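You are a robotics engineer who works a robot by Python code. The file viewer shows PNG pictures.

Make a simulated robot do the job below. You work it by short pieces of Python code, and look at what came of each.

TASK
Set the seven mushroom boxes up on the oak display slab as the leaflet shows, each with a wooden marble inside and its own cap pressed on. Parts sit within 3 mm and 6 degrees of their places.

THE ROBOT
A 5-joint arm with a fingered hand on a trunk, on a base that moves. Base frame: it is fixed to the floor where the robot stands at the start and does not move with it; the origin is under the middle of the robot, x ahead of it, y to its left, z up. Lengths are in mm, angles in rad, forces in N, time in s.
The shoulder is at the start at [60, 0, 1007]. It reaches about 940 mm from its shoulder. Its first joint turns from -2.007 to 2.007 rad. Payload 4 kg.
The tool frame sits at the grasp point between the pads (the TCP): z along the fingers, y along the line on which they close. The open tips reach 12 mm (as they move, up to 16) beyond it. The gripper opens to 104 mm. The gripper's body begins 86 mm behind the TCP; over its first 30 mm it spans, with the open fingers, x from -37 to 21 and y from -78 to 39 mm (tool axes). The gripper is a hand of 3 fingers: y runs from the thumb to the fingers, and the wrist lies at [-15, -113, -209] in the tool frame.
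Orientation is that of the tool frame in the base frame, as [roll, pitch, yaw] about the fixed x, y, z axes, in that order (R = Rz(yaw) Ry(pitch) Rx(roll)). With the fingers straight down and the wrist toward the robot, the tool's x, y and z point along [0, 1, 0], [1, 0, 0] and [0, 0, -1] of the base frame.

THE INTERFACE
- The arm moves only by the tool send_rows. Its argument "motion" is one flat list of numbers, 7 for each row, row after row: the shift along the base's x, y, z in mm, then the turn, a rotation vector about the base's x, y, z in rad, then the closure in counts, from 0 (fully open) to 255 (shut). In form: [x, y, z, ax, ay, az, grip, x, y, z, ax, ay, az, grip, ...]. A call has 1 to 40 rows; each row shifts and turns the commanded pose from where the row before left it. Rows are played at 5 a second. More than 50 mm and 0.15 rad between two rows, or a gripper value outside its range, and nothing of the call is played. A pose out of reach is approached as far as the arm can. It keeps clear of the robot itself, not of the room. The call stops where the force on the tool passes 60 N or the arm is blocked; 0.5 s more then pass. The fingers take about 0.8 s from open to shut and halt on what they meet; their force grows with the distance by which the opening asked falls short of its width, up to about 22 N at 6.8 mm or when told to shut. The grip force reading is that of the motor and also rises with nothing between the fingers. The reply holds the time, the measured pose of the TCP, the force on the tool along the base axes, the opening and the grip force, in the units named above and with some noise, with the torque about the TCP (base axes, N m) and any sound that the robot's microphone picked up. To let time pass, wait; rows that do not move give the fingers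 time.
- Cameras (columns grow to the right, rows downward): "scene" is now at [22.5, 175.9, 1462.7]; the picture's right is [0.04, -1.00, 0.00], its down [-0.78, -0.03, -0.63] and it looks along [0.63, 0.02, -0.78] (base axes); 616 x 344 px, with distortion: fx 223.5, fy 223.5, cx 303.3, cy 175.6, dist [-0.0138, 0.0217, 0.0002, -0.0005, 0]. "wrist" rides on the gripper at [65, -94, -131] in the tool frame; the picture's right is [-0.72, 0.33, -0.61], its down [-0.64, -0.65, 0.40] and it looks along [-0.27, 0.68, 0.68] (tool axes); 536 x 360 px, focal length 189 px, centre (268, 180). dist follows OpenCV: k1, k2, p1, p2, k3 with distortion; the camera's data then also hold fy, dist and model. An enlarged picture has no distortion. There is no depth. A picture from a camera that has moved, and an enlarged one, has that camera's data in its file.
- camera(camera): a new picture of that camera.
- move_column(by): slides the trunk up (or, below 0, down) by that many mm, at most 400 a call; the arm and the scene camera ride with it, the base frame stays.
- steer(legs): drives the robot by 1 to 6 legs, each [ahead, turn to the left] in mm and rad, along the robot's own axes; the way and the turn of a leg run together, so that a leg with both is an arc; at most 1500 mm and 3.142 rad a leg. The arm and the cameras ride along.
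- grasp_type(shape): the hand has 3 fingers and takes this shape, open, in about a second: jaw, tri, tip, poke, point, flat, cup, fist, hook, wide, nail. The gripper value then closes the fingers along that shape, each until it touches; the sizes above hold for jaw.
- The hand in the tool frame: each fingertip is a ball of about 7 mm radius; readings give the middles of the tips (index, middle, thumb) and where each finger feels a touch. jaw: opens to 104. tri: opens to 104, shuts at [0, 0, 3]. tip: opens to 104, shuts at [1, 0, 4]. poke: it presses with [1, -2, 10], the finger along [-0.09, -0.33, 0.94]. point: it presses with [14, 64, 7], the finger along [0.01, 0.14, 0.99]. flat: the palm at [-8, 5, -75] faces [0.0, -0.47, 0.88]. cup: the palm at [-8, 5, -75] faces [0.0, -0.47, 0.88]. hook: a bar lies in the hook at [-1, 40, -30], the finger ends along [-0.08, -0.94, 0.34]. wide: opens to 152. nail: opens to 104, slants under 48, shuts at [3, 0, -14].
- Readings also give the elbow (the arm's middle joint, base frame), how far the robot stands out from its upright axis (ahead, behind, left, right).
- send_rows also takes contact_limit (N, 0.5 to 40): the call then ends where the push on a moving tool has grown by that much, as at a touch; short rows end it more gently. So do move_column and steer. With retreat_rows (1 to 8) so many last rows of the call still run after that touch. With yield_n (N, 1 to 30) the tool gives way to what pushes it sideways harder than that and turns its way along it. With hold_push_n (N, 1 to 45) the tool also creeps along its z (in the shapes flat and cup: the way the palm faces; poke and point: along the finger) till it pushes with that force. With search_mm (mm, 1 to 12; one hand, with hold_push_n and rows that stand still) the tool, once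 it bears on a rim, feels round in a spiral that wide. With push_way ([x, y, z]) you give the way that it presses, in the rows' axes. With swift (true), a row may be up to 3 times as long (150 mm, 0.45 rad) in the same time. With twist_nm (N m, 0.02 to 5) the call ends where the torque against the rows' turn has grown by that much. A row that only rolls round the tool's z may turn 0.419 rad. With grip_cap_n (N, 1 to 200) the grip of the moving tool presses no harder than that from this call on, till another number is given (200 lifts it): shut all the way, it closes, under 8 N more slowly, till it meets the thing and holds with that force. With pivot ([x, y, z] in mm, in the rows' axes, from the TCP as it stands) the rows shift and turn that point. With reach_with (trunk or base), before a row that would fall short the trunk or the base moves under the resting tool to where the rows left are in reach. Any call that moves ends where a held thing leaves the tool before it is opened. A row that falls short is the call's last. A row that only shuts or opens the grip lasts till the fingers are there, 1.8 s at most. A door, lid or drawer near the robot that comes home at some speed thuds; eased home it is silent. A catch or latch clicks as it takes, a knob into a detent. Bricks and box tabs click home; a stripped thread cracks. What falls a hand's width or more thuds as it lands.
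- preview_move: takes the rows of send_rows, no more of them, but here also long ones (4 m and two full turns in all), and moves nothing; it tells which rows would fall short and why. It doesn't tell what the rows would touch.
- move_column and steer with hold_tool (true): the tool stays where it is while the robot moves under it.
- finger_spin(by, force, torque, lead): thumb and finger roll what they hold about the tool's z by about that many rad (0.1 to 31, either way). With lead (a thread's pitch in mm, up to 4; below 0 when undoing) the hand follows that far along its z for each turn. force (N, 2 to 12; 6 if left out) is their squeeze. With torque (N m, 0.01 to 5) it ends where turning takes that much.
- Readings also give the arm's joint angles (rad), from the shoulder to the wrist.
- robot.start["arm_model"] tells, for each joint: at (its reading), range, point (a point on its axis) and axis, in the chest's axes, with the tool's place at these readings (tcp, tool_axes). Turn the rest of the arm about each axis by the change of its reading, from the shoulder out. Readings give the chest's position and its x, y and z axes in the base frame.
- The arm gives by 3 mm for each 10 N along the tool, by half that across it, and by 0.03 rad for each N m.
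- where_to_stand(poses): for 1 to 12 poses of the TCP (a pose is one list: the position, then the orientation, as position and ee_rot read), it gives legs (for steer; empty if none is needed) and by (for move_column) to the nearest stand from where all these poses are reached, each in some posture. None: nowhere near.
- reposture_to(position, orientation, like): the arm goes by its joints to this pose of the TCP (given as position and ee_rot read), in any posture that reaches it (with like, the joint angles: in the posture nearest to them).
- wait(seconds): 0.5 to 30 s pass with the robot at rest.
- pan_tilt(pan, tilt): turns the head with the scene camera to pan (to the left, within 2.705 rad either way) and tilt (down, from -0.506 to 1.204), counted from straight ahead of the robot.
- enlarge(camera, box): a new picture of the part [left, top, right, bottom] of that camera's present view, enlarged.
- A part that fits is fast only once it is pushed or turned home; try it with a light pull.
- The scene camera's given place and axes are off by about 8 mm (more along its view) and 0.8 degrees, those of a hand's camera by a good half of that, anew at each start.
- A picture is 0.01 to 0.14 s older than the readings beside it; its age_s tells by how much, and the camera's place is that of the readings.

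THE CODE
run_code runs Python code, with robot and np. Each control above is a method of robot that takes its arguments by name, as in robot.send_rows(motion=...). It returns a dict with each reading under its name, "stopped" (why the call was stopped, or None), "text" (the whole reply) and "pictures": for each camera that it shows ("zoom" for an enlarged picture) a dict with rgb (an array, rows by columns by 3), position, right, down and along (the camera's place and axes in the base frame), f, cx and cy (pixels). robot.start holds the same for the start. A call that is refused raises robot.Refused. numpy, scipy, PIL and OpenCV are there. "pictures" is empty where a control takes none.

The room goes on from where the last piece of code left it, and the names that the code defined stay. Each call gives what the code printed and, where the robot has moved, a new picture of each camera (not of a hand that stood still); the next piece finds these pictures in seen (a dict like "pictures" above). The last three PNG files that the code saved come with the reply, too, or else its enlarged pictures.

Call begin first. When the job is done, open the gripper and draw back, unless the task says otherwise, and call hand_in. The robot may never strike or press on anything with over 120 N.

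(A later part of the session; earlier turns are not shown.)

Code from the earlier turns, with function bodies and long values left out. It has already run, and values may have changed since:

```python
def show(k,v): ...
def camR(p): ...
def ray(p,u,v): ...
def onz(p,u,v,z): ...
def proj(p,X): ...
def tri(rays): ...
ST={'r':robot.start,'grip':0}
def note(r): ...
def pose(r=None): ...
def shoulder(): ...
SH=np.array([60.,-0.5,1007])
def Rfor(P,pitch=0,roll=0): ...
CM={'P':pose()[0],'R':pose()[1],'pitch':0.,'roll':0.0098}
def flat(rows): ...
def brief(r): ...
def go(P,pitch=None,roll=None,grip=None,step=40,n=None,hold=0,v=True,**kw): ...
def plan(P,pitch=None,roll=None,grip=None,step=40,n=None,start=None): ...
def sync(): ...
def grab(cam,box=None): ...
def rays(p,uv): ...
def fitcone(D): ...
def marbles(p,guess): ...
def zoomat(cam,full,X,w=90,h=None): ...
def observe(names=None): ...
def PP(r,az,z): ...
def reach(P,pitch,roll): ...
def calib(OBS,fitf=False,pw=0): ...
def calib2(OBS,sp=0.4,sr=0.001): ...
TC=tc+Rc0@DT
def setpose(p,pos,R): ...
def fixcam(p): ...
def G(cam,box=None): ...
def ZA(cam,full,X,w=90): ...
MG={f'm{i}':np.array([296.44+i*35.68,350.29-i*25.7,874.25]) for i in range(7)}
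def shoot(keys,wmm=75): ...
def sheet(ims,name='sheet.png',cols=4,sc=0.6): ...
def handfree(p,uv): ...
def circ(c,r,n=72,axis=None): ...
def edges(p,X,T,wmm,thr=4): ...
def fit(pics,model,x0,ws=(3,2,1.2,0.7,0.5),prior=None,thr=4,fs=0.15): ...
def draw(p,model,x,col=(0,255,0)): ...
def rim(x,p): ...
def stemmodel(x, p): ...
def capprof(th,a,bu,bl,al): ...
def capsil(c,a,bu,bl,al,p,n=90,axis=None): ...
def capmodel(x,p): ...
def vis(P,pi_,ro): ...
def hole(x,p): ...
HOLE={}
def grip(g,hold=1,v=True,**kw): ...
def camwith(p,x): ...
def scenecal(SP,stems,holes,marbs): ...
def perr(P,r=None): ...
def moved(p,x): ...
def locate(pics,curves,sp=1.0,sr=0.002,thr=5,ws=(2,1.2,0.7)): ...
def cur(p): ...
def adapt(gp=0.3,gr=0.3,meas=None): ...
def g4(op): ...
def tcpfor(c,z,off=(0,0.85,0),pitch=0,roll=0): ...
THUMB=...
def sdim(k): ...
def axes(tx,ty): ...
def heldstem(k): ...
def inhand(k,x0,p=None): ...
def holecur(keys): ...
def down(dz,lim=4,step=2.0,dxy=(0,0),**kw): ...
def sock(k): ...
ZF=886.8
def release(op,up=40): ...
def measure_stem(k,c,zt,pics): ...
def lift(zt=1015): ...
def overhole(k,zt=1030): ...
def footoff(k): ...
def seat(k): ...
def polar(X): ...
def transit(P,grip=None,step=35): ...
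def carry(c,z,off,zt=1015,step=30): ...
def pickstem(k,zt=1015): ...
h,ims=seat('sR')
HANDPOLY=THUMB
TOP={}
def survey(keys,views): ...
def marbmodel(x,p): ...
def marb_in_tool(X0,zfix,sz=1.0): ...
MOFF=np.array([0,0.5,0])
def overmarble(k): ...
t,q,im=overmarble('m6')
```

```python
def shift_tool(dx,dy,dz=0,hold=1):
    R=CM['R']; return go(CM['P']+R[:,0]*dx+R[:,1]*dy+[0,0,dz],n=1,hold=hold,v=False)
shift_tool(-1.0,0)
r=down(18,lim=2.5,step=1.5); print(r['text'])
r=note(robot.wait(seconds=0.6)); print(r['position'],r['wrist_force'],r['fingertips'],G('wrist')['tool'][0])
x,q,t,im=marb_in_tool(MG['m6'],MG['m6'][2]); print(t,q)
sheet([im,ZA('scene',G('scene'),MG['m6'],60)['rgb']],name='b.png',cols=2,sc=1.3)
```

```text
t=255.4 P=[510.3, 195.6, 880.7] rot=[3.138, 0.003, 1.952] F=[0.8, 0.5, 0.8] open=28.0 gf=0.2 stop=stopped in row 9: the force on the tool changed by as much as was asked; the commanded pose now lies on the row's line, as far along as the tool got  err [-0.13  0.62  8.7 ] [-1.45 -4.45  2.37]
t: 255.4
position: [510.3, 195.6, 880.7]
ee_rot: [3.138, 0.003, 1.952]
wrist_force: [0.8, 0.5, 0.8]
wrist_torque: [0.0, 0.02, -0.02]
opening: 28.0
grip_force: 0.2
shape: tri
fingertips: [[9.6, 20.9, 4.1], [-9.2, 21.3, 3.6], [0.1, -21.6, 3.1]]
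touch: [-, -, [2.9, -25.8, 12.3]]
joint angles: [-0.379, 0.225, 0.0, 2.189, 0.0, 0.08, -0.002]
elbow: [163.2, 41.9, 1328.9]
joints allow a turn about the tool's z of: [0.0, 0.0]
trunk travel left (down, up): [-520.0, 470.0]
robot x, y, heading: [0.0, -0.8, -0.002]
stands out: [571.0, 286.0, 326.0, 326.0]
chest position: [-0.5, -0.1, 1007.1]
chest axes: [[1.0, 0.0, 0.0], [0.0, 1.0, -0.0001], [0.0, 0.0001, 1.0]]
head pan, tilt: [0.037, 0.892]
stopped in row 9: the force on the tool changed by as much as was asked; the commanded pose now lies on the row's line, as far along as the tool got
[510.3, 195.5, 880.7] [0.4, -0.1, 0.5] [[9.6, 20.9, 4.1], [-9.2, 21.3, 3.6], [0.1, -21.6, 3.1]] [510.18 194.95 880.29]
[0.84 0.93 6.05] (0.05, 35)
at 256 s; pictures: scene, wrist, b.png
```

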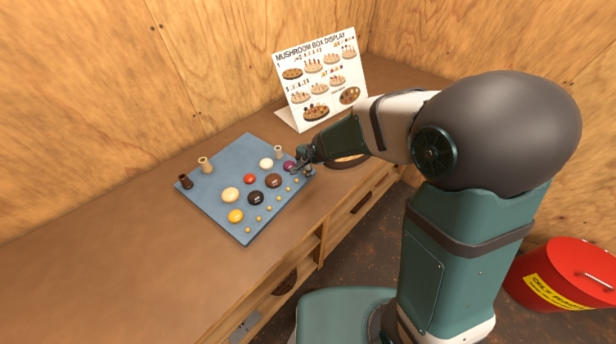

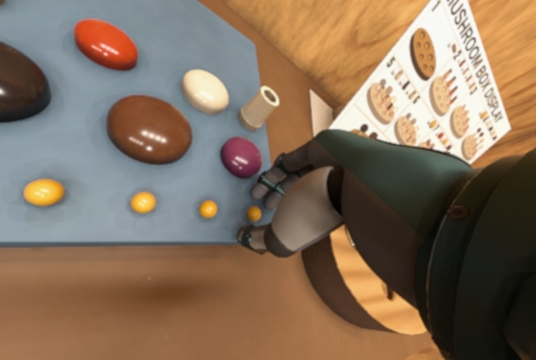

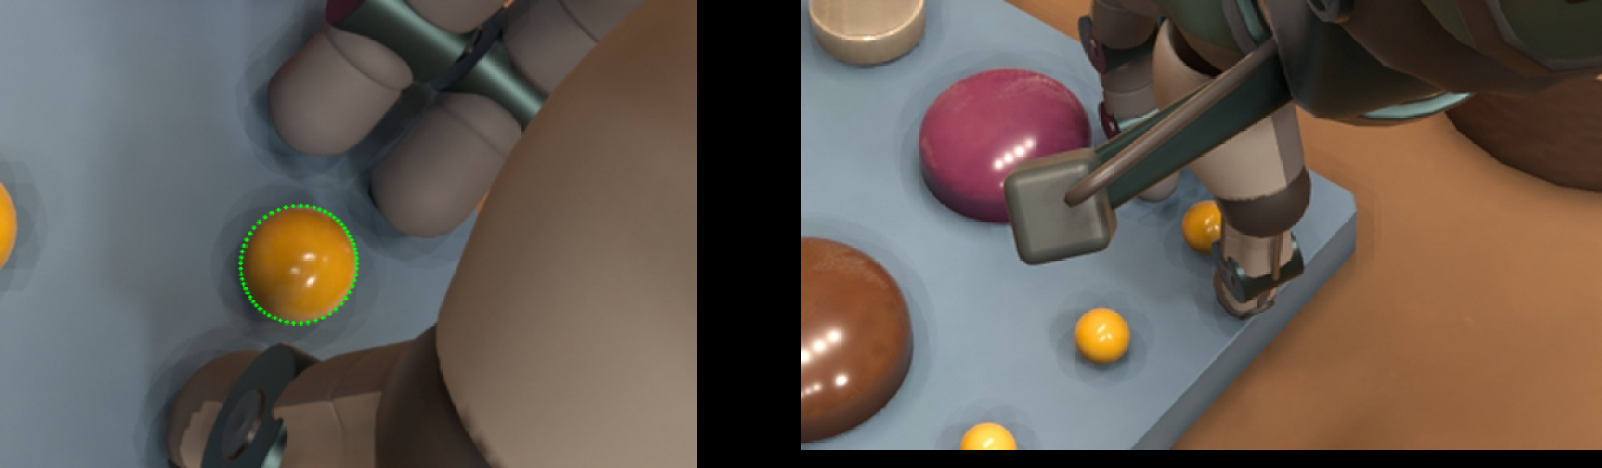

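```python
r=grip(255,4,grip_cap_n=5); print(r['text'].split('joint angles')[0])
x,q,t,im1=marb_in_tool(MG['m6'],MG['m6'][2]); print(t,q)
r=go(CM['P']+[0,0,20],step=6,hold=2); print(r['fingertips'])
T,Rt=G('wrist')['tool']; X=T+Rt@t
x,q,t,im2=marb_in_tool(X,X[2],0.3); print(t,q)
sheet([im1,im2],name='a.png',cols=2,sc=1.3)
```

```text
255 open 5.4 gf 5.2 [[10.0, 7.4, 3.5], [-8.8, 8.4, 3.9], [0.2, -13.4, 2.9]] None [-0.2, 0.8, 0.9]
t: 257.6
position: [510.3, 195.5, 881.0]
ee_rot: [3.138, 0.002, 1.95]
wrist_force: [-0.2, 0.8, 0.9]
mean force: [0.06, 0.32, 1.3]
wrist_torque: [-0.01, 0.0, -0.01]
opening: 5.4
grip_force: 5.2
shape: tri
fingertips: [[10.0, 7.4, 3.5], [-8.8, 8.4, 3.9], [0.2, -13.4, 2.9]]
touch: [[6.0, 6.4, 7.2], [-5.5, 5.0, 4.8], [-0.4, -6.4, 4.3]]

[-0.71  0.34  6.29] (0.05, 22)
t=258.9 P=[509.9, 194.0, 899.5] rot=[3.141, 0.003, 1.951] F=[-0.3, 0.6, -0.2] open=5.2 gf=4.6 stop=None  err [-0.53 -0.98 -1.2 ] [-2.57 -1.66  1.37]
[[10.0, 7.4, 3.5], [-8.8, 8.4, 3.9], [0.2, -13.4, 2.9]]
[-0.73  0.29  6.31] (0.04, 25)
at 259 s; pictures: scene, wrist, a.png
```

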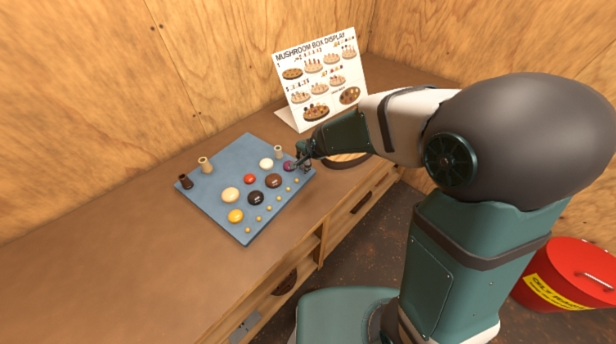

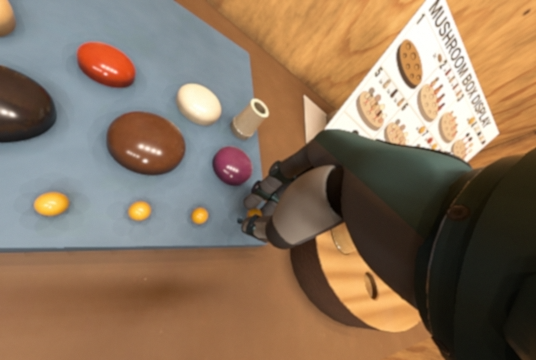

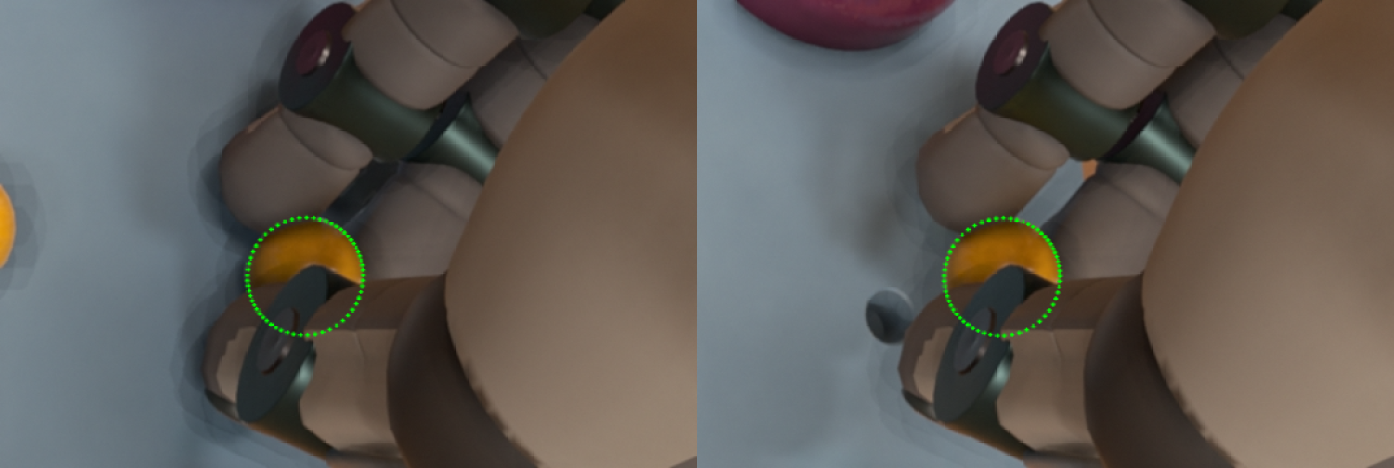

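```python
THUMB2=np.array([[236,222],[252,213],[266,212],[271,200],[284,184],[305,168],[322,126],[360,130],[410,143],[470,152],[536,145],[536,360],[425,360],[410,305],[365,270],[342,228],[310,248],[285,256],[255,245],[238,236]],np.float32)
FING2=np.array([[236,222],[247,206],[246,192],[256,178],[280,155],[322,126],[360,130],[410,143],[470,152],[536,145],[536,360],[425,360],[410,305],[365,270],[342,228],[310,248],[285,256],[255,245],[238,236]],np.float32)
def rim_seen(k,poly):
    global HANDPOLY
    old=HANDPOLY; HANDPOLY=poly
    p=G('wrist',[195,185,295,252]); c=TOP[k]; d=sdim(k)
    m=lambda x,p: rim(np.r_[x[:2],c[2],d['ro'],d['ri']],p)
    x,q=fit([p],m,c[:2],ws=(2,1.5,1,0.6),thr=4,prior=lambda x:(x-c[:2])*0.2); HANDPOLY=old
    return x,q,p,draw(p,m,x)
def marble_over(k,t,zt=1005):
    c=TOP[k]; carry(c,c[2]+45,t,zt); adapt()
    go(tcpfor(c,c[2]+30,t),step=10,hold=2,v=False); adapt()
    for i in range(3):
        x,q,p,im=rim_seen(k,FING2); T,Rt=p['tool']; e=(T+Rt@t)[:2]-x; print('marble-rim',e,'seen',x-c[:2],q,'h',round(T[2]-c[2],1))
        if np.linalg.norm(e)<0.8 or q[1]<25 or np.linalg.norm(e)>4: break
        go(CM['P']-np.r_[0.7*e,0],n=1,hold=2,v=False)
    r=go(np.r_[CM['P'][:2],c[2]+14.5],step=4,hold=2,contact_limit=3)
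    x,q,p,im2=rim_seen(k,FING2); T,Rt=p['tool']; e=(T+Rt@t)[:2]-x; print('final marble-rim',e,'seen',x-c[:2],q,'h',round(T[2]-c[2],1))
    return [im,im2,ZA('scene',G('scene'),c,50)['rgb']]
tm=t.copy()
sheet(marble_over('sB',tm),name='b.png',cols=3,sc=1)
```

```text
marble-rim [-1.6 -1.4] seen [0.81 0.26] (0.09, 52) h 30.7
marble-rim [-0.31 -0.59] seen [0.54 0.39] (0.08, 53) h 30.3
t=265.9 P=[609.9, 100.7, 963.7] rot=[3.14, 0.002, 1.727] F=[0.2, -0.5, 1.2] open=5.2 gf=5.2 stop=None  err [-0.4  -0.44  0.61] [-1.73 -1.88  0.43]
final marble-rim [-0.   -0.27] seen [0.08 0.74] (0.05, 19) h 14.9
at 266 s; pictures: scene, wrist, b.png
```

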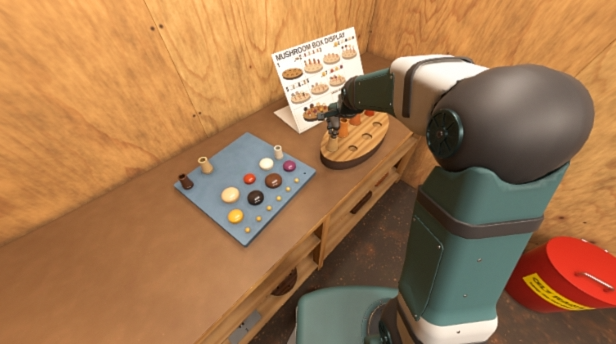

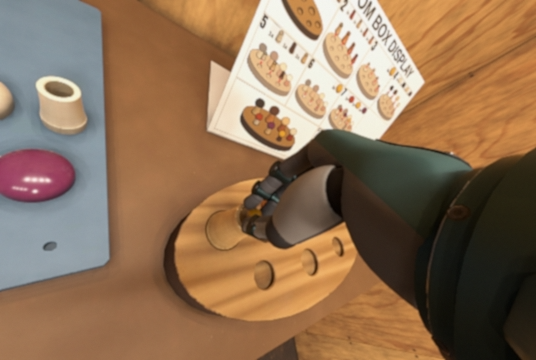

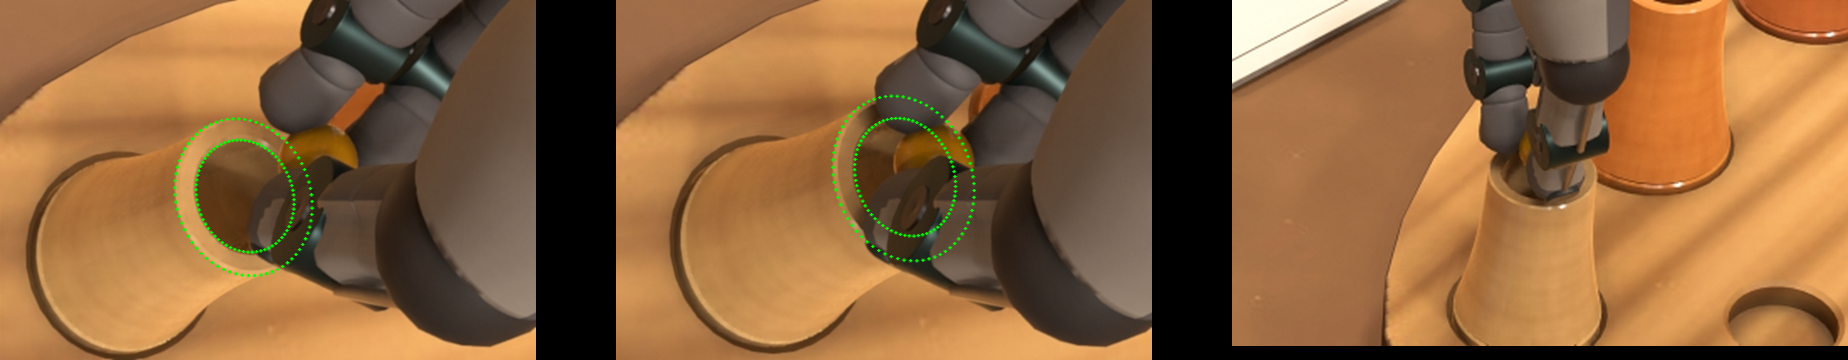

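```python
def drop():
    r=grip(g4(22),3); print([l for l in r['text'].split('\n') if 'sound' in l or 'heard' in l or 'thud' in l])
    go(CM['P']+[0,0,25],step=8,hold=1,v=False)
def lookin(k,zt=1005):
    c=TOP[k]; P=tcpfor(c,zt,(TC[0],TC[1],0))
    rr,az=polar(P)
    if rr>745: P=PP(745,az,zt)
    lift(zt); transit(P); f=G('wrist'); return ZA('wrist',f,c-[0,0,20],100)['rgb']
drop(); sheet([lookin('sB')],name='a.png',sc=1.2)
```

```text
201.0576923076923 open 21.9 gf 0.0 [[9.6, 17.9, 3.7], [-9.2, 18.1, 4.0], [-0.7, -19.3, 2.6]] None [0.3, -0.2, -0.3]
[]
at 271 s; pictures: scene, wrist, a.png
```

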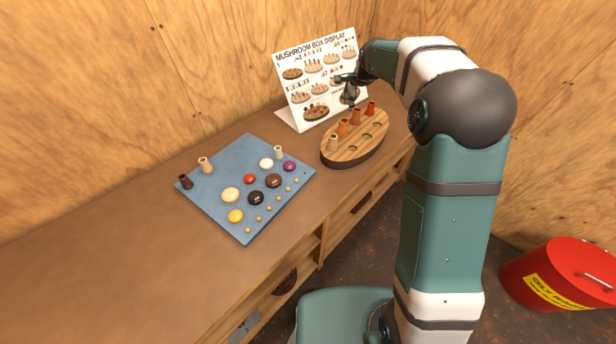

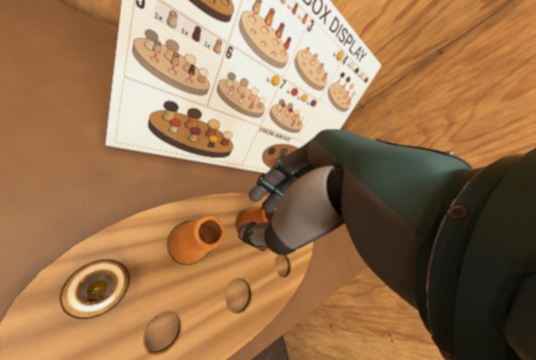

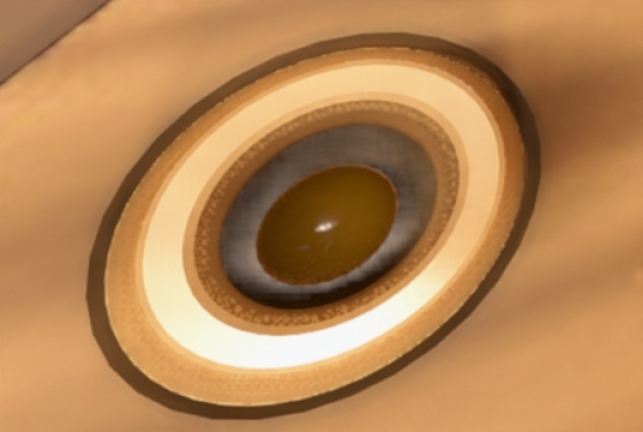

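```python
def pickmarble(k):
    M=MG[k]; t,q,im0=overmarble(k)
    e=t[:2]-MOFF[:2]
    assert q[1]>20 and np.abs(e).max()<4
    if np.abs(e).max()>0.7: shift_tool(*(0.6*e))
    r=down(17,lim=2.5,step=1.5,v=False); print('touch',r['position'],r['stopped'] is not None)
    assert r['position'][2]<882.5
    x,q,t,im=marb_in_tool(M,M[2]); print('down',t,q); e=t[:2]-MOFF[:2]
    if np.abs(e).max()>1.5:
        shift_tool(0,0,2); shift_tool(*(0.7*e)); r=down(6,lim=2.5,step=1.5,v=False); x,q,t,im=marb_in_tool(M,M[2]); print('down again',t,q)
    r=grip(255,4,grip_cap_n=5)
    x,q,t,im1=marb_in_tool(M,M[2]); print('closed',t,q)
    r=go(CM['P']+[0,0,20],step=6,hold=2,v=False)
    T,Rt=G('wrist')['tool']; X=T+Rt@t
    x,q,t,im2=marb_in_tool(X,X[2],0.3); print('lifted',t,q,r['opening'],r['grip_force'])
    assert r['opening']>2.5 and q[1]>12
    return t,[im,im1,im2]
tm,ims=pickmarble('m5'); ims+=marble_over('sO',tm); sheet(ims,name='b.png',cols=3,sc=1)
```

```text
marble in tool [-0.36  0.12 16.27] (0.06, 23) [-0.81  0.12 -0.  ] [[8.9, 21.0, 4.0], [-8.9, 20.5, 4.0], [-0.3, -21.8, 3.5]] 27.3
touch [472.4, 222.5, 881.4] True
down [-1.67  0.59  6.58] (0.06, 27)
down again [0.04 0.47 5.79] (0.08, 37)
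255 open 6.7 gf 4.6 [[9.0, 8.0, 4.0], [-9.5, 9.1, 2.2], [0.7, -12.1, 3.9]] None [0.3, 0.5, 0.4]
closed [-0.15  0.02  5.95] (0.02, 17)
lifted [-0.43  0.17  5.96] (0.04, 22) 6.6 5.2
marble-rim [-1.44  1.19] seen [-0.08  0.49] (0.13, 49) h 29.4
marble-rim [-0.3  0.3] seen [-0.41  0.26] (0.09, 52) h 30.4
t=292.0 P=[686.9, 57.4, 973.1] rot=[3.138, 0.002, 1.641] F=[-0.5, 0.0, 0.1] open=7.1 gf=4.6 stop=None  err [-0.5  -0.57  2.22] [-1.75 -3.72  1.14]
final marble-rim [ 0.72 -0.3 ] seen [-0.66  0.01] (0.1, 32) h 16.2
at 292 s; pictures: scene, wrist, b.png
```

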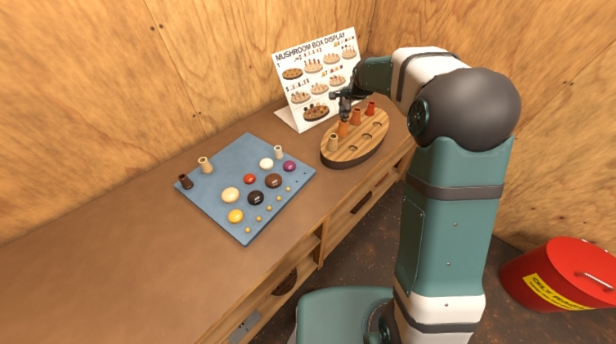

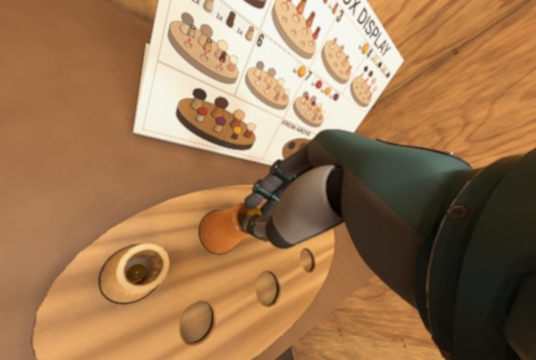

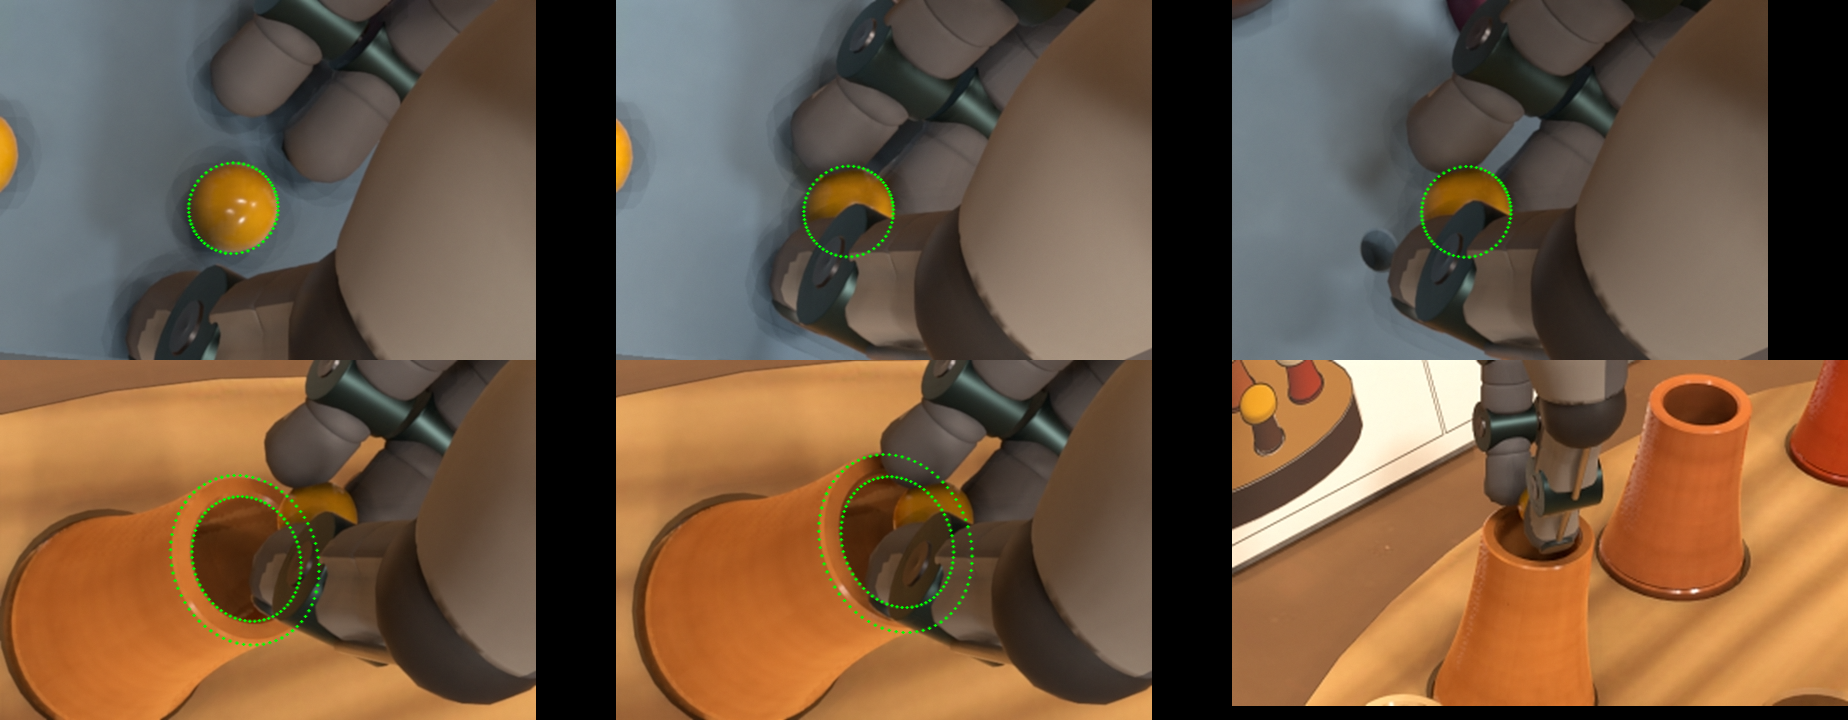

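```python
drop()
tm,ims=pickmarble('m3'); ims+=marble_over('sC',tm); sheet(ims,name='a.png',cols=3,sc=1)
```

```text
201.0576923076923 open 23.3 gf 0.0 [[8.8, 17.5, 3.7], [-9.6, 18.1, 4.1], [-0.1, -19.2, 2.6]] None [-0.1, -0.1, 0.2]
[]
marble in tool [ 1.31  0.83 15.88] (0.03, 26) [ 0.62 -0.17 -0.01] [[9.3, 20.9, 4.4], [-8.4, 21.4, 4.0], [0.3, -22.2, 2.9]] 28.7
touch [403.6, 273.5, 880.2] True
down [-0.24 -0.59  5.64] (0.06, 32)
255 open 6.4 gf 5.3 [[8.4, 6.2, 4.3], [-8.7, 7.8, 4.1], [0.3, -14.9, 2.6]] None [-0.2, -0.5, 1.6]
closed [-0.65 -1.65  6.01] (0.07, 27)
lifted [-1.81 -3.87  6.01] (0.11, 8) 0.2 4.7
Traceback (most recent call last):
  File "code48", line 2, in <module>
    tm,ims=pickmarble('m3'); ims+=marble_over('sC',tm); sheet(ims,name='a.png',cols=3,sc=1)
           ~~~~~~~~~~^^^^^^
  File "code47", line 16, in pickmarble
    assert r['opening']>2.5 and q[1]>12
           ^^^^^^^^^^^^^^^^^^^^^^^^^^^^
AssertionError
at 308 s; pictures: scene, wrist, 687_zoom.png, 689_zoom.png, 692_zoom.png
```

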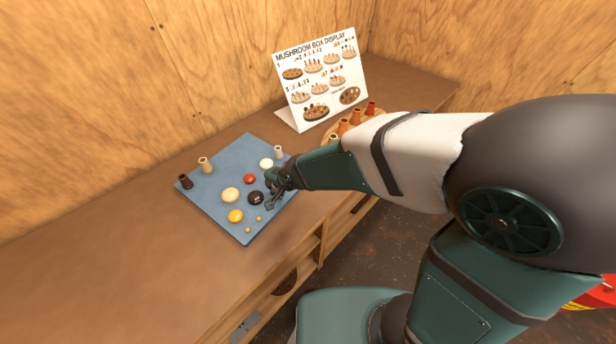

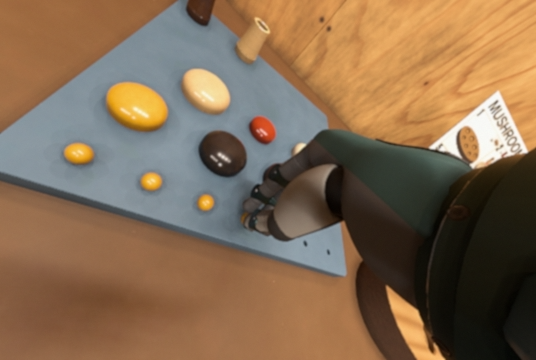

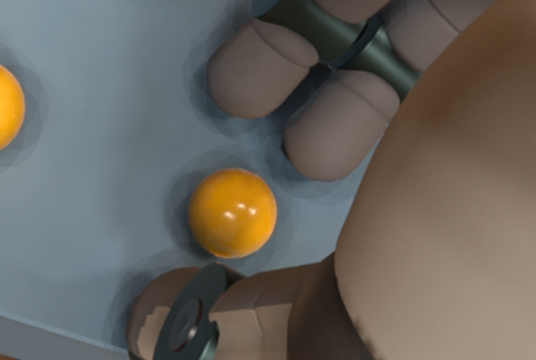

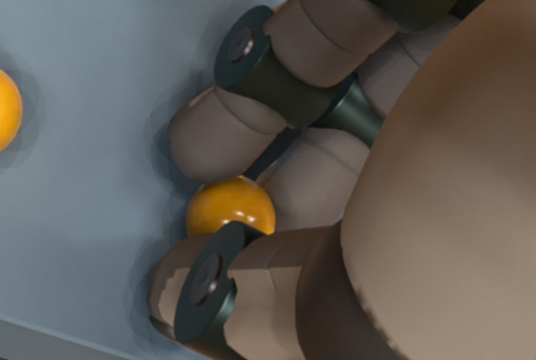

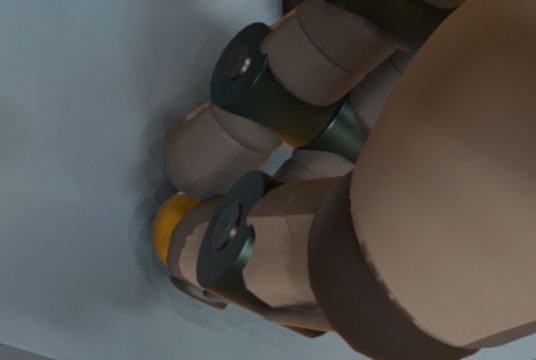

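```python
grip(g4(28),2); go(CM['P']+[0,0,10],hold=2)
M=MG['m3']; x,q,t,im=marb_in_tool(M,M[2]); print(x,x-M,q,t)
sheet([im,G('wrist',[130,130,350,300])['rgb']],name='a.png',cols=2,sc=1.3)
```

```text
186.34615384615387 open 26.1 gf 0.1 [[8.6, 20.9, 3.7], [-8.3, 20.8, 4.4], [-0.1, -22.2, 3.0]] None [0.0, -0.3, -1.2]
t=310.8 P=[403.0, 273.1, 900.4] rot=[3.139, 0.0, 2.21] F=[-0.5, -0.1, -1.3] open=26.1 gf=0.0 stop=None  err [-0.4  0.2 -1.1] [ 1.55 -2.08  1.06]
[403.08 271.93 874.25] [-0.4  -1.26 -0.  ] (0.03, 28) [-1.19 -0.55 26.19]
at 311 s; pictures: scene, wrist, a.png
```

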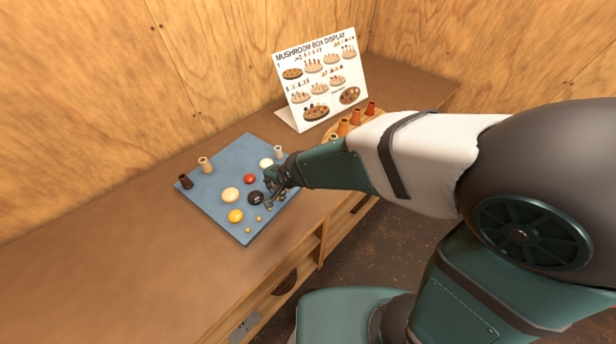

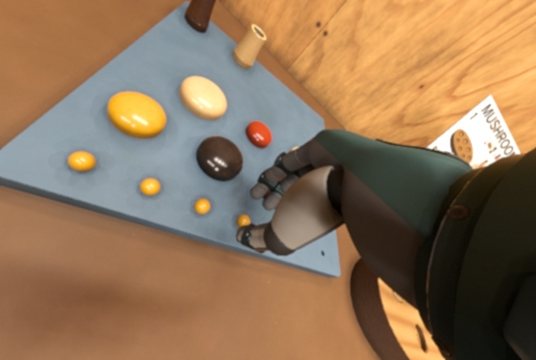

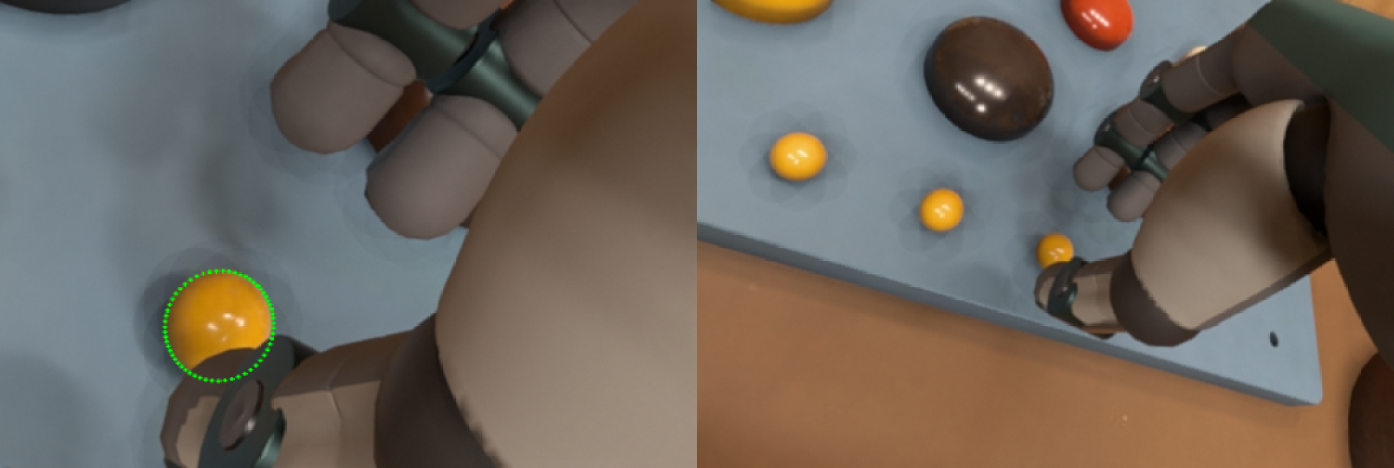

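```python
def regrip_marble(k,pitch=0.04):
    M=MG[k]
    go(tcpfor(M,890,MOFF+[0,0,0],pitch)+np.r_[(M[:2]-SH[:2])/polar(M)[0]*5*pitch,0],pitch=pitch,grip=g4(21),step=8,hold=3,v=False)
    for i in range(3):
        x,q,t,im=marb_in_tool(M,M[2]); e=t[:2]-MOFF[:2]-[0,pitch*(t[2]-5)]; print('above',t,q)
        if np.abs(e).max()<0.7 or q[1]<15: break
        shift_tool(*(0.7*e),hold=2)
    r=down(17,lim=2.5,step=1.5,v=False); print('touch',r['position'],r['stopped'] is not None,r.get('touch'))
    assert r['position'][2]<882.5
    r=go(CM['P']-[0,0,1.0],n=1,hold=2,v=False); print(r['position'],r['mean force'] if 'mean force' in r else r['wrist_force'],r.get('touch'))
    x,q,t,im=marb_in_tool(M,M[2]); print('down',t,q)
    r=grip(255,4,grip_cap_n=5); print(r.get('touch'))
    x,q,t,im1=marb_in_tool(M,M[2]); print('closed',t,q)
    r=go(CM['P']+[0,0,6],step=3,hold=5,v=False); print(r['stopped'],r['opening'],r['grip_force'],r['fingertips'],r.get('touch'))
    T,Rt=G('wrist')['tool']; X=T+Rt@t
    x,q,t,im2=marb_in_tool(X,X[2],0.3); print('lifted',t,q)
    return t,[im,im1,im2]
tm,ims=regrip_marble('m3'); sheet(ims,name='b.png',cols=3,sc=1)
```

```text
above [-3.12 -0.53 14.57] (0.05, 30)
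above [-0.05  0.93 15.56] (0.05, 35)
touch [402.7, 270.3, 881.0] True [None, [-12.4, 15.3, 11.9], None]
[402.9, 270.7, 881.4] [0.35, -0.3, 2.74] [[7.3, 18.8, 11.8], None, None]
down [0.73 1.25 6.83] (0.05, 38)
255 open 5.6 gf 5.1 [[8.9, 9.2, 3.4], [-9.0, 9.2, 4.3], [0.1, -11.7, 3.4]] None [0.6, 0.4, 3.8]
[[5.4, 7.6, 7.7], [-4.8, 4.8, 4.7], [0.6, -5.5, 3.9]]
closed [-0.22  1.39  6.99] (0.04, 28)
None 5.2 5.2 [[8.9, 9.2, 3.4], [-9.1, 8.2, 3.9], [0.1, -11.7, 3.4]] [[4.8, 4.5, 5.5], [-4.6, 4.9, 5.2], [0.0, -5.5, 4.0]]
lifted [-0.15  1.5   6.98] (0.02, 26)
at 319 s; pictures: scene, wrist, b.png
```

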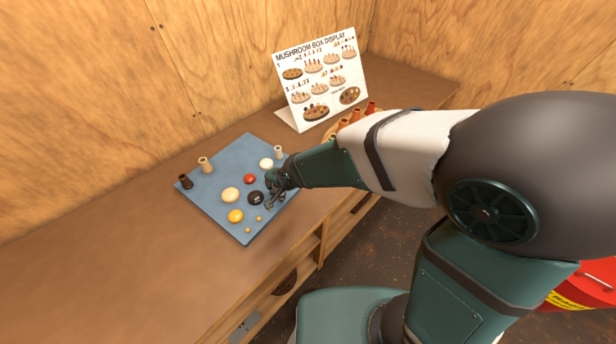

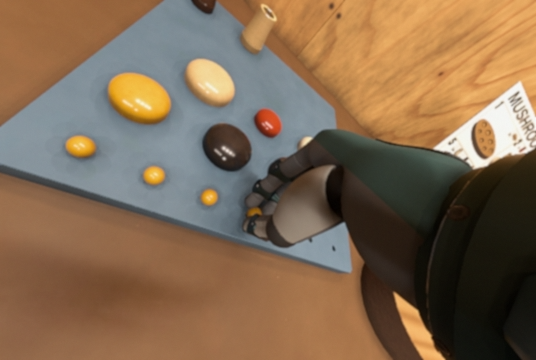

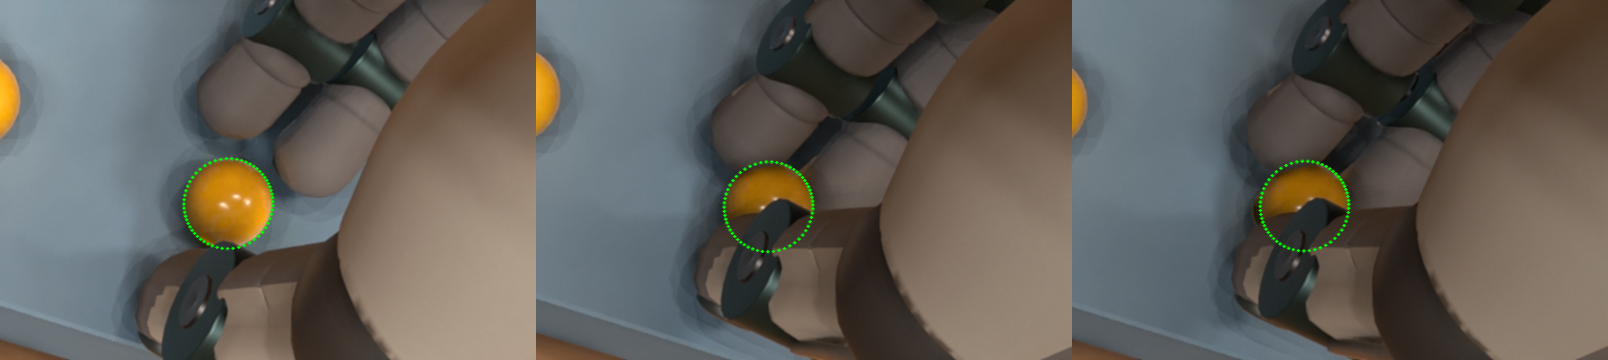

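```python
def holdtest(t):
    r=go(CM['P']+[0,0,10],pitch=0,step=4,hold=8,v=False)
    T,Rt=G('wrist')['tool']; X=T+Rt@t
    x,q,t2,im=marb_in_tool(X,X[2],1.0); print('hold test',t2-t,q,r['opening'],r['stopped'],r.get('touch'))
    assert r['opening']>2.5 and q[1]>12 and np.abs(t2-t).max()<1.0
    return t2
tm=holdtest(tm); tm=tm+np.array([0.4,-0.7,-1.0])
sheet(marble_over('sC',tm),name='a.png',cols=3,sc=1)
```

```text
hold test [ 2.39  1.52 -0.02] (0.07, 12) 0.0 stopped in row 4: the held thing left the tool; the commanded pose is now the measured one None
Traceback (most recent call last):
  File "code51", line 7, in <module>
    tm=holdtest(tm); tm=tm+np.array([0.4,-0.7,-1.0])
  File "code51", line 5, in holdtest
    assert r['opening']>2.5 and q[1]>12 and np.abs(t2-t).max()<1.0
           ^^^^^^^^^^^^^^^^^^^^^^^^^^^^^^^^^^^^^^^^^^^^^^^^^^^^^^^
AssertionError
at 320 s; pictures: scene, wrist, 714_zoom.png
```

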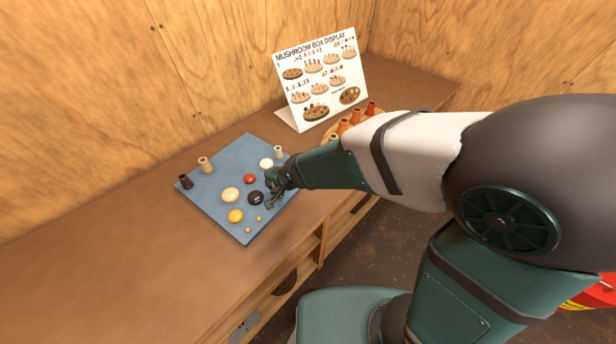

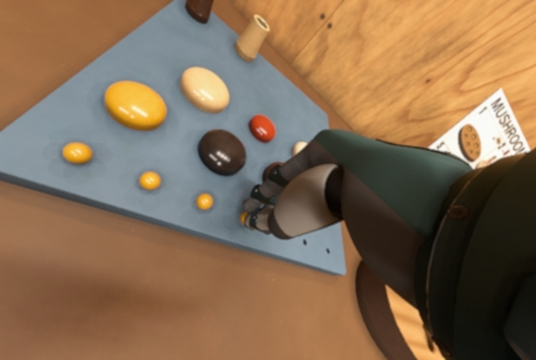

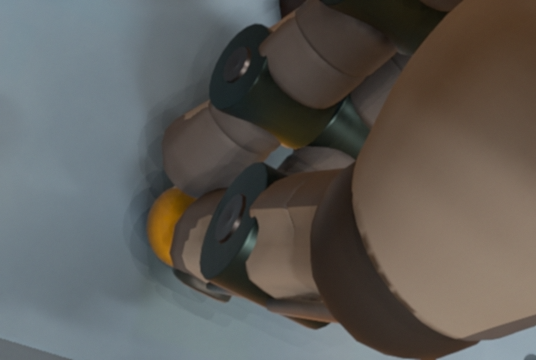

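```python
grip(g4(28),2); go(CM['P']+[0,0,15],pitch=0,hold=2)
M=MG['m3']; x,q,t,im=marb_in_tool(M,M[2]); print(x,x-M,q,t)
ims=[im]
go(CM['P']+[0,0,50],hold=2)
r=note(robot.grasp_type(shape='nail')); ST['grip']=0
for op in (60,40,26,20,14,8):
    r=grip(g4(op),2,grip_cap_n=5); 
    if op<30: ims.append(G('wrist',[215,160,335,250])['rgb'])
sheet(ims,name='b.png',cols=3,sc=1)
```

```text
186.34615384615387 open 27.7 gf 0.0 [[9.2, 20.7, 4.2], [-9.5, 21.2, 3.9], [0.5, -22.1, 3.4]] None [0.1, -0.8, 0.1]
t=322.7 P=[401.5, 272.9, 906.6] rot=[3.141, -0.002, 2.209] F=[-0.4, -0.2, -0.3] open=27.7 gf=0.0 stop=None  err [-1.5  0.   0.3] [ 1.96  0.72 -0.49]
[403.54 272.91 874.25] [ 0.06 -0.28 -0.  ] (0.04, 33) [-0.85  1.34 31.89]
t=323.5 P=[403.1, 272.3, 955.4] rot=[3.141, 0.0, 2.209] F=[-0.4, -0.3, -0.4] open=27.7 gf=0.1 stop=None  err [ 0.1 -0.6 -0.9] [ 0.35 -0.48 -0.48]
107.8846153846154 open 63.3 gf 4.4 [[-0.1, 35.4, -1.4], [-9.0, -3.2, -47.9], [0.7, -34.9, -4.3]] None [-1.3, 0.3, -0.1]
156.92307692307693 open 39.9 gf 0.1 [[0.3, 27.2, -13.0], [-8.5, -4.2, -47.0], [1.4, -26.7, -15.1]] None [-0.5, 0.2, -0.5]
191.25 open 26.5 gf 0.0 [[1.7, 20.6, -13.9], [-8.5, -4.2, -47.0], [1.2, -21.1, -14.9]] None [1.0, -0.7, -0.1]
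205.96153846153845 open 20.4 gf 0.0 [[3.2, 17.6, -14.5], [-9.2, -4.6, -48.0], [1.8, -17.2, -14.7]] None [-0.7, -0.4, -0.2]
220.67307692307693 open 13.9 gf 0.1 [[3.5, 14.0, -13.4], [-9.2, -4.6, -48.0], [1.8, -14.9, -15.0]] None [-0.5, 0.0, 0.2]
235.3846153846154 open 9.1 gf 0.1 [[3.2, 11.3, -14.6], [-9.2, -4.2, -46.5], [2.0, -11.5, -15.0]] None [0.2, 1.0, 0.4]
at 333 s; pictures: scene, wrist, b.png
```

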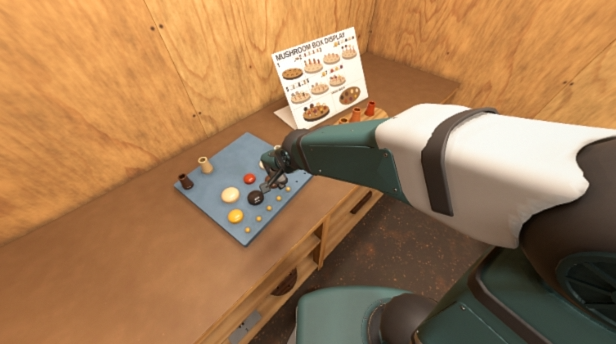

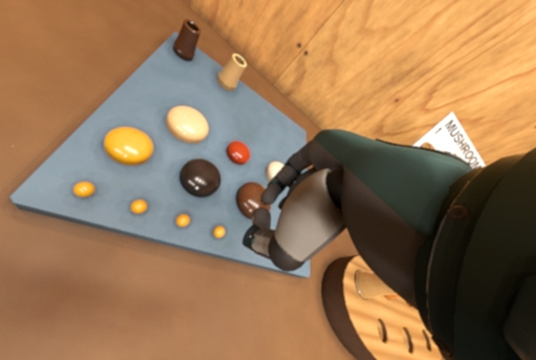

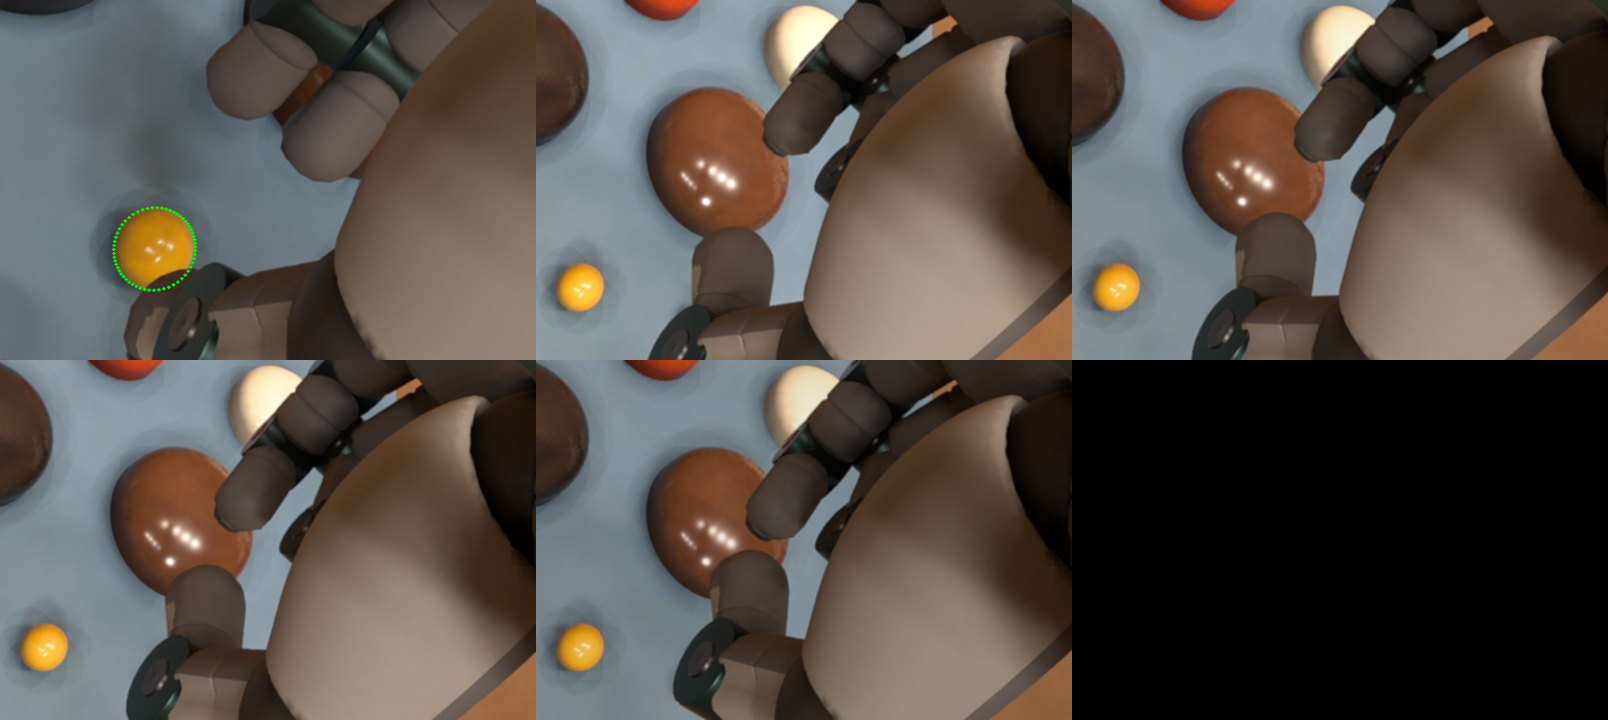

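```python
NOFF=np.array([2.5,-0.1,0])
NAILP=np.array([[244,232],[250,216],[262,208],[272,208],[276,195],[290,178],[305,168],[322,126],[360,130],[410,143],[470,152],[536,145],[536,360],[425,360],[410,305],[365,270],[342,228],[310,262],[285,272],[248,252]],np.float32)
def nail_over(k):
    global HANDPOLY
    M=MG[k]; HANDPOLY=NAILP
    go(tcpfor(M,905,NOFF),grip=g4(24),step=15,hold=3,v=False); adapt()
    go(tcpfor(M,885,NOFF),step=8,hold=2,v=False); adapt()
    go(tcpfor(M,868,NOFF),step=6,hold=2,v=False,contact_limit=3)
    for i in range(3):
        x,q,t,im=marb_in_tool(M,M[2]); e=t[:2]-NOFF[:2]; print('above',t,q,ST['r']['fingertips'])
        if np.abs(e).max()<0.6 or q[1]<12 or np.abs(e).max()>4: break
        shift_tool(*(0.6*e),hold=2)
    return im
im=nail_over('m3')
sheet([im,G('wrist',[180,150,360,290])['rgb'],ZA('scene',G('scene'),MG['m3'],70)['rgb']],name='a.png',cols=3,sc=1)
```

```text
above [ 2.47  1.07 -5.8 ] (0.04, 36) [[1.8, 18.9, -12.6], [-8.3, -2.9, -47.2], [1.6, -19.9, -15.0]]
above [ 3.31 -0.72 -5.95] (0.07, 30) [[1.8, 18.9, -12.6], [-8.3, -2.9, -47.2], [1.6, -19.9, -15.0]]
above [ 3.31 -0.72 -6.05] (0.05, 30) [[1.8, 18.9, -12.6], [-8.3, -2.9, -47.2], [1.6, -19.9, -15.0]]
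at 339 s; pictures: scene, wrist, a.png
```

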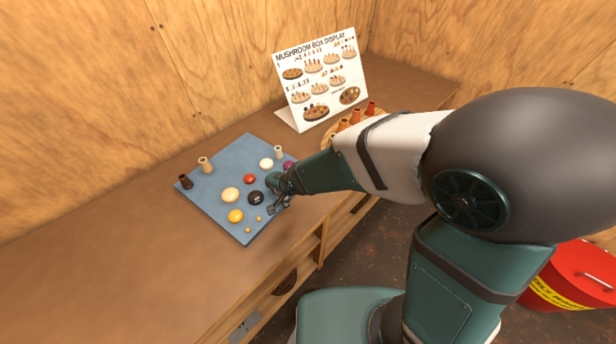

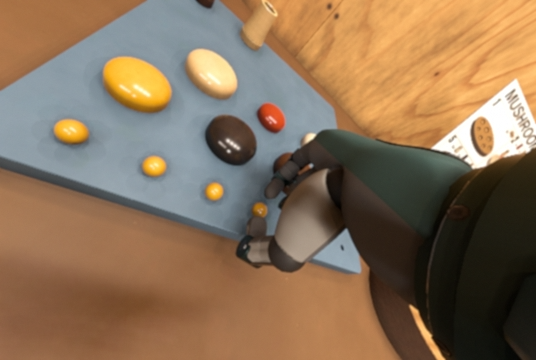

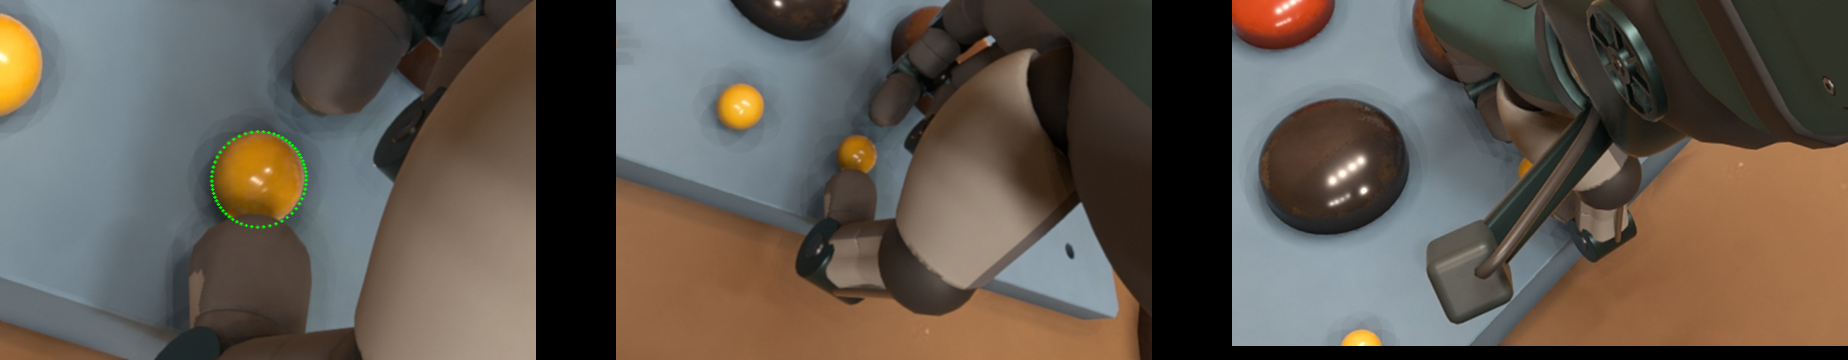

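```python
M=MG['m3']
r=down(10,lim=2.5,step=1.2,v=False); print('touch',r['position'],r['stopped'] is not None,r.get('touch'),r['fingertips'])
x,q,t,im=marb_in_tool(M,M[2]); print('down',t,q)
ims=[im]
if np.abs(t[:2]-NOFF[:2]).max()<1.3:
    r=grip(255,5,grip_cap_n=5,hold_push_n=2); print(r['position'],r.get('touch')); CM['P'][2]=r['position'][2]
    x,q,t,im1=marb_in_tool(M,M[2]); print('closed',t,q); ims.append(im1)
    r=go(CM['P']+[0,0,6],step=3,hold=5,v=False); print(r['position'],r['stopped'],r['opening'],r['grip_force'],r['fingertips'],r.get('touch'))
    T,Rt=G('wrist')['tool']; X=T+Rt@t
    x,q,t,im2=marb_in_tool(X,X[2],0.3); print('lifted',t,q); ims.append(im2)
sheet(ims,name='b.png',cols=3,sc=1)
```

```text
touch [405.0, 272.7, 861.0] True [[5.8, 15.0, -7.2], None, None] [[2.2, 19.9, -14.4], [-8.3, -2.9, -47.2], [1.6, -19.9, -15.0]]
down [  1.86  -0.92 -13.18] (0.05, 28)
255 open 8.9 gf 5.2 [[3.7, 11.4, -14.1], [-9.0, -3.5, -56.3], [2.9, -14.3, -15.4]] None [0.0, -0.5, 1.0]
[405.0, 272.9, 861.1] [[3.9, 5.8, -12.8], None, [2.6, -7.6, -14.0]]
closed [  2.32  -1.18 -13.05] (0.04, 30)
[406.6, 272.5, 867.5] None 9.0 4.9 [[3.5, 11.3, -12.9], [-9.0, -3.5, -56.3], [2.9, -14.3, -15.4]] [[2.8, 5.5, -13.0], None, [3.1, -7.6, -13.4]]
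lifted [  2.6   -1.46 -13.04] (0.05, 31)
at 345 s; pictures: scene, wrist, b.png
```

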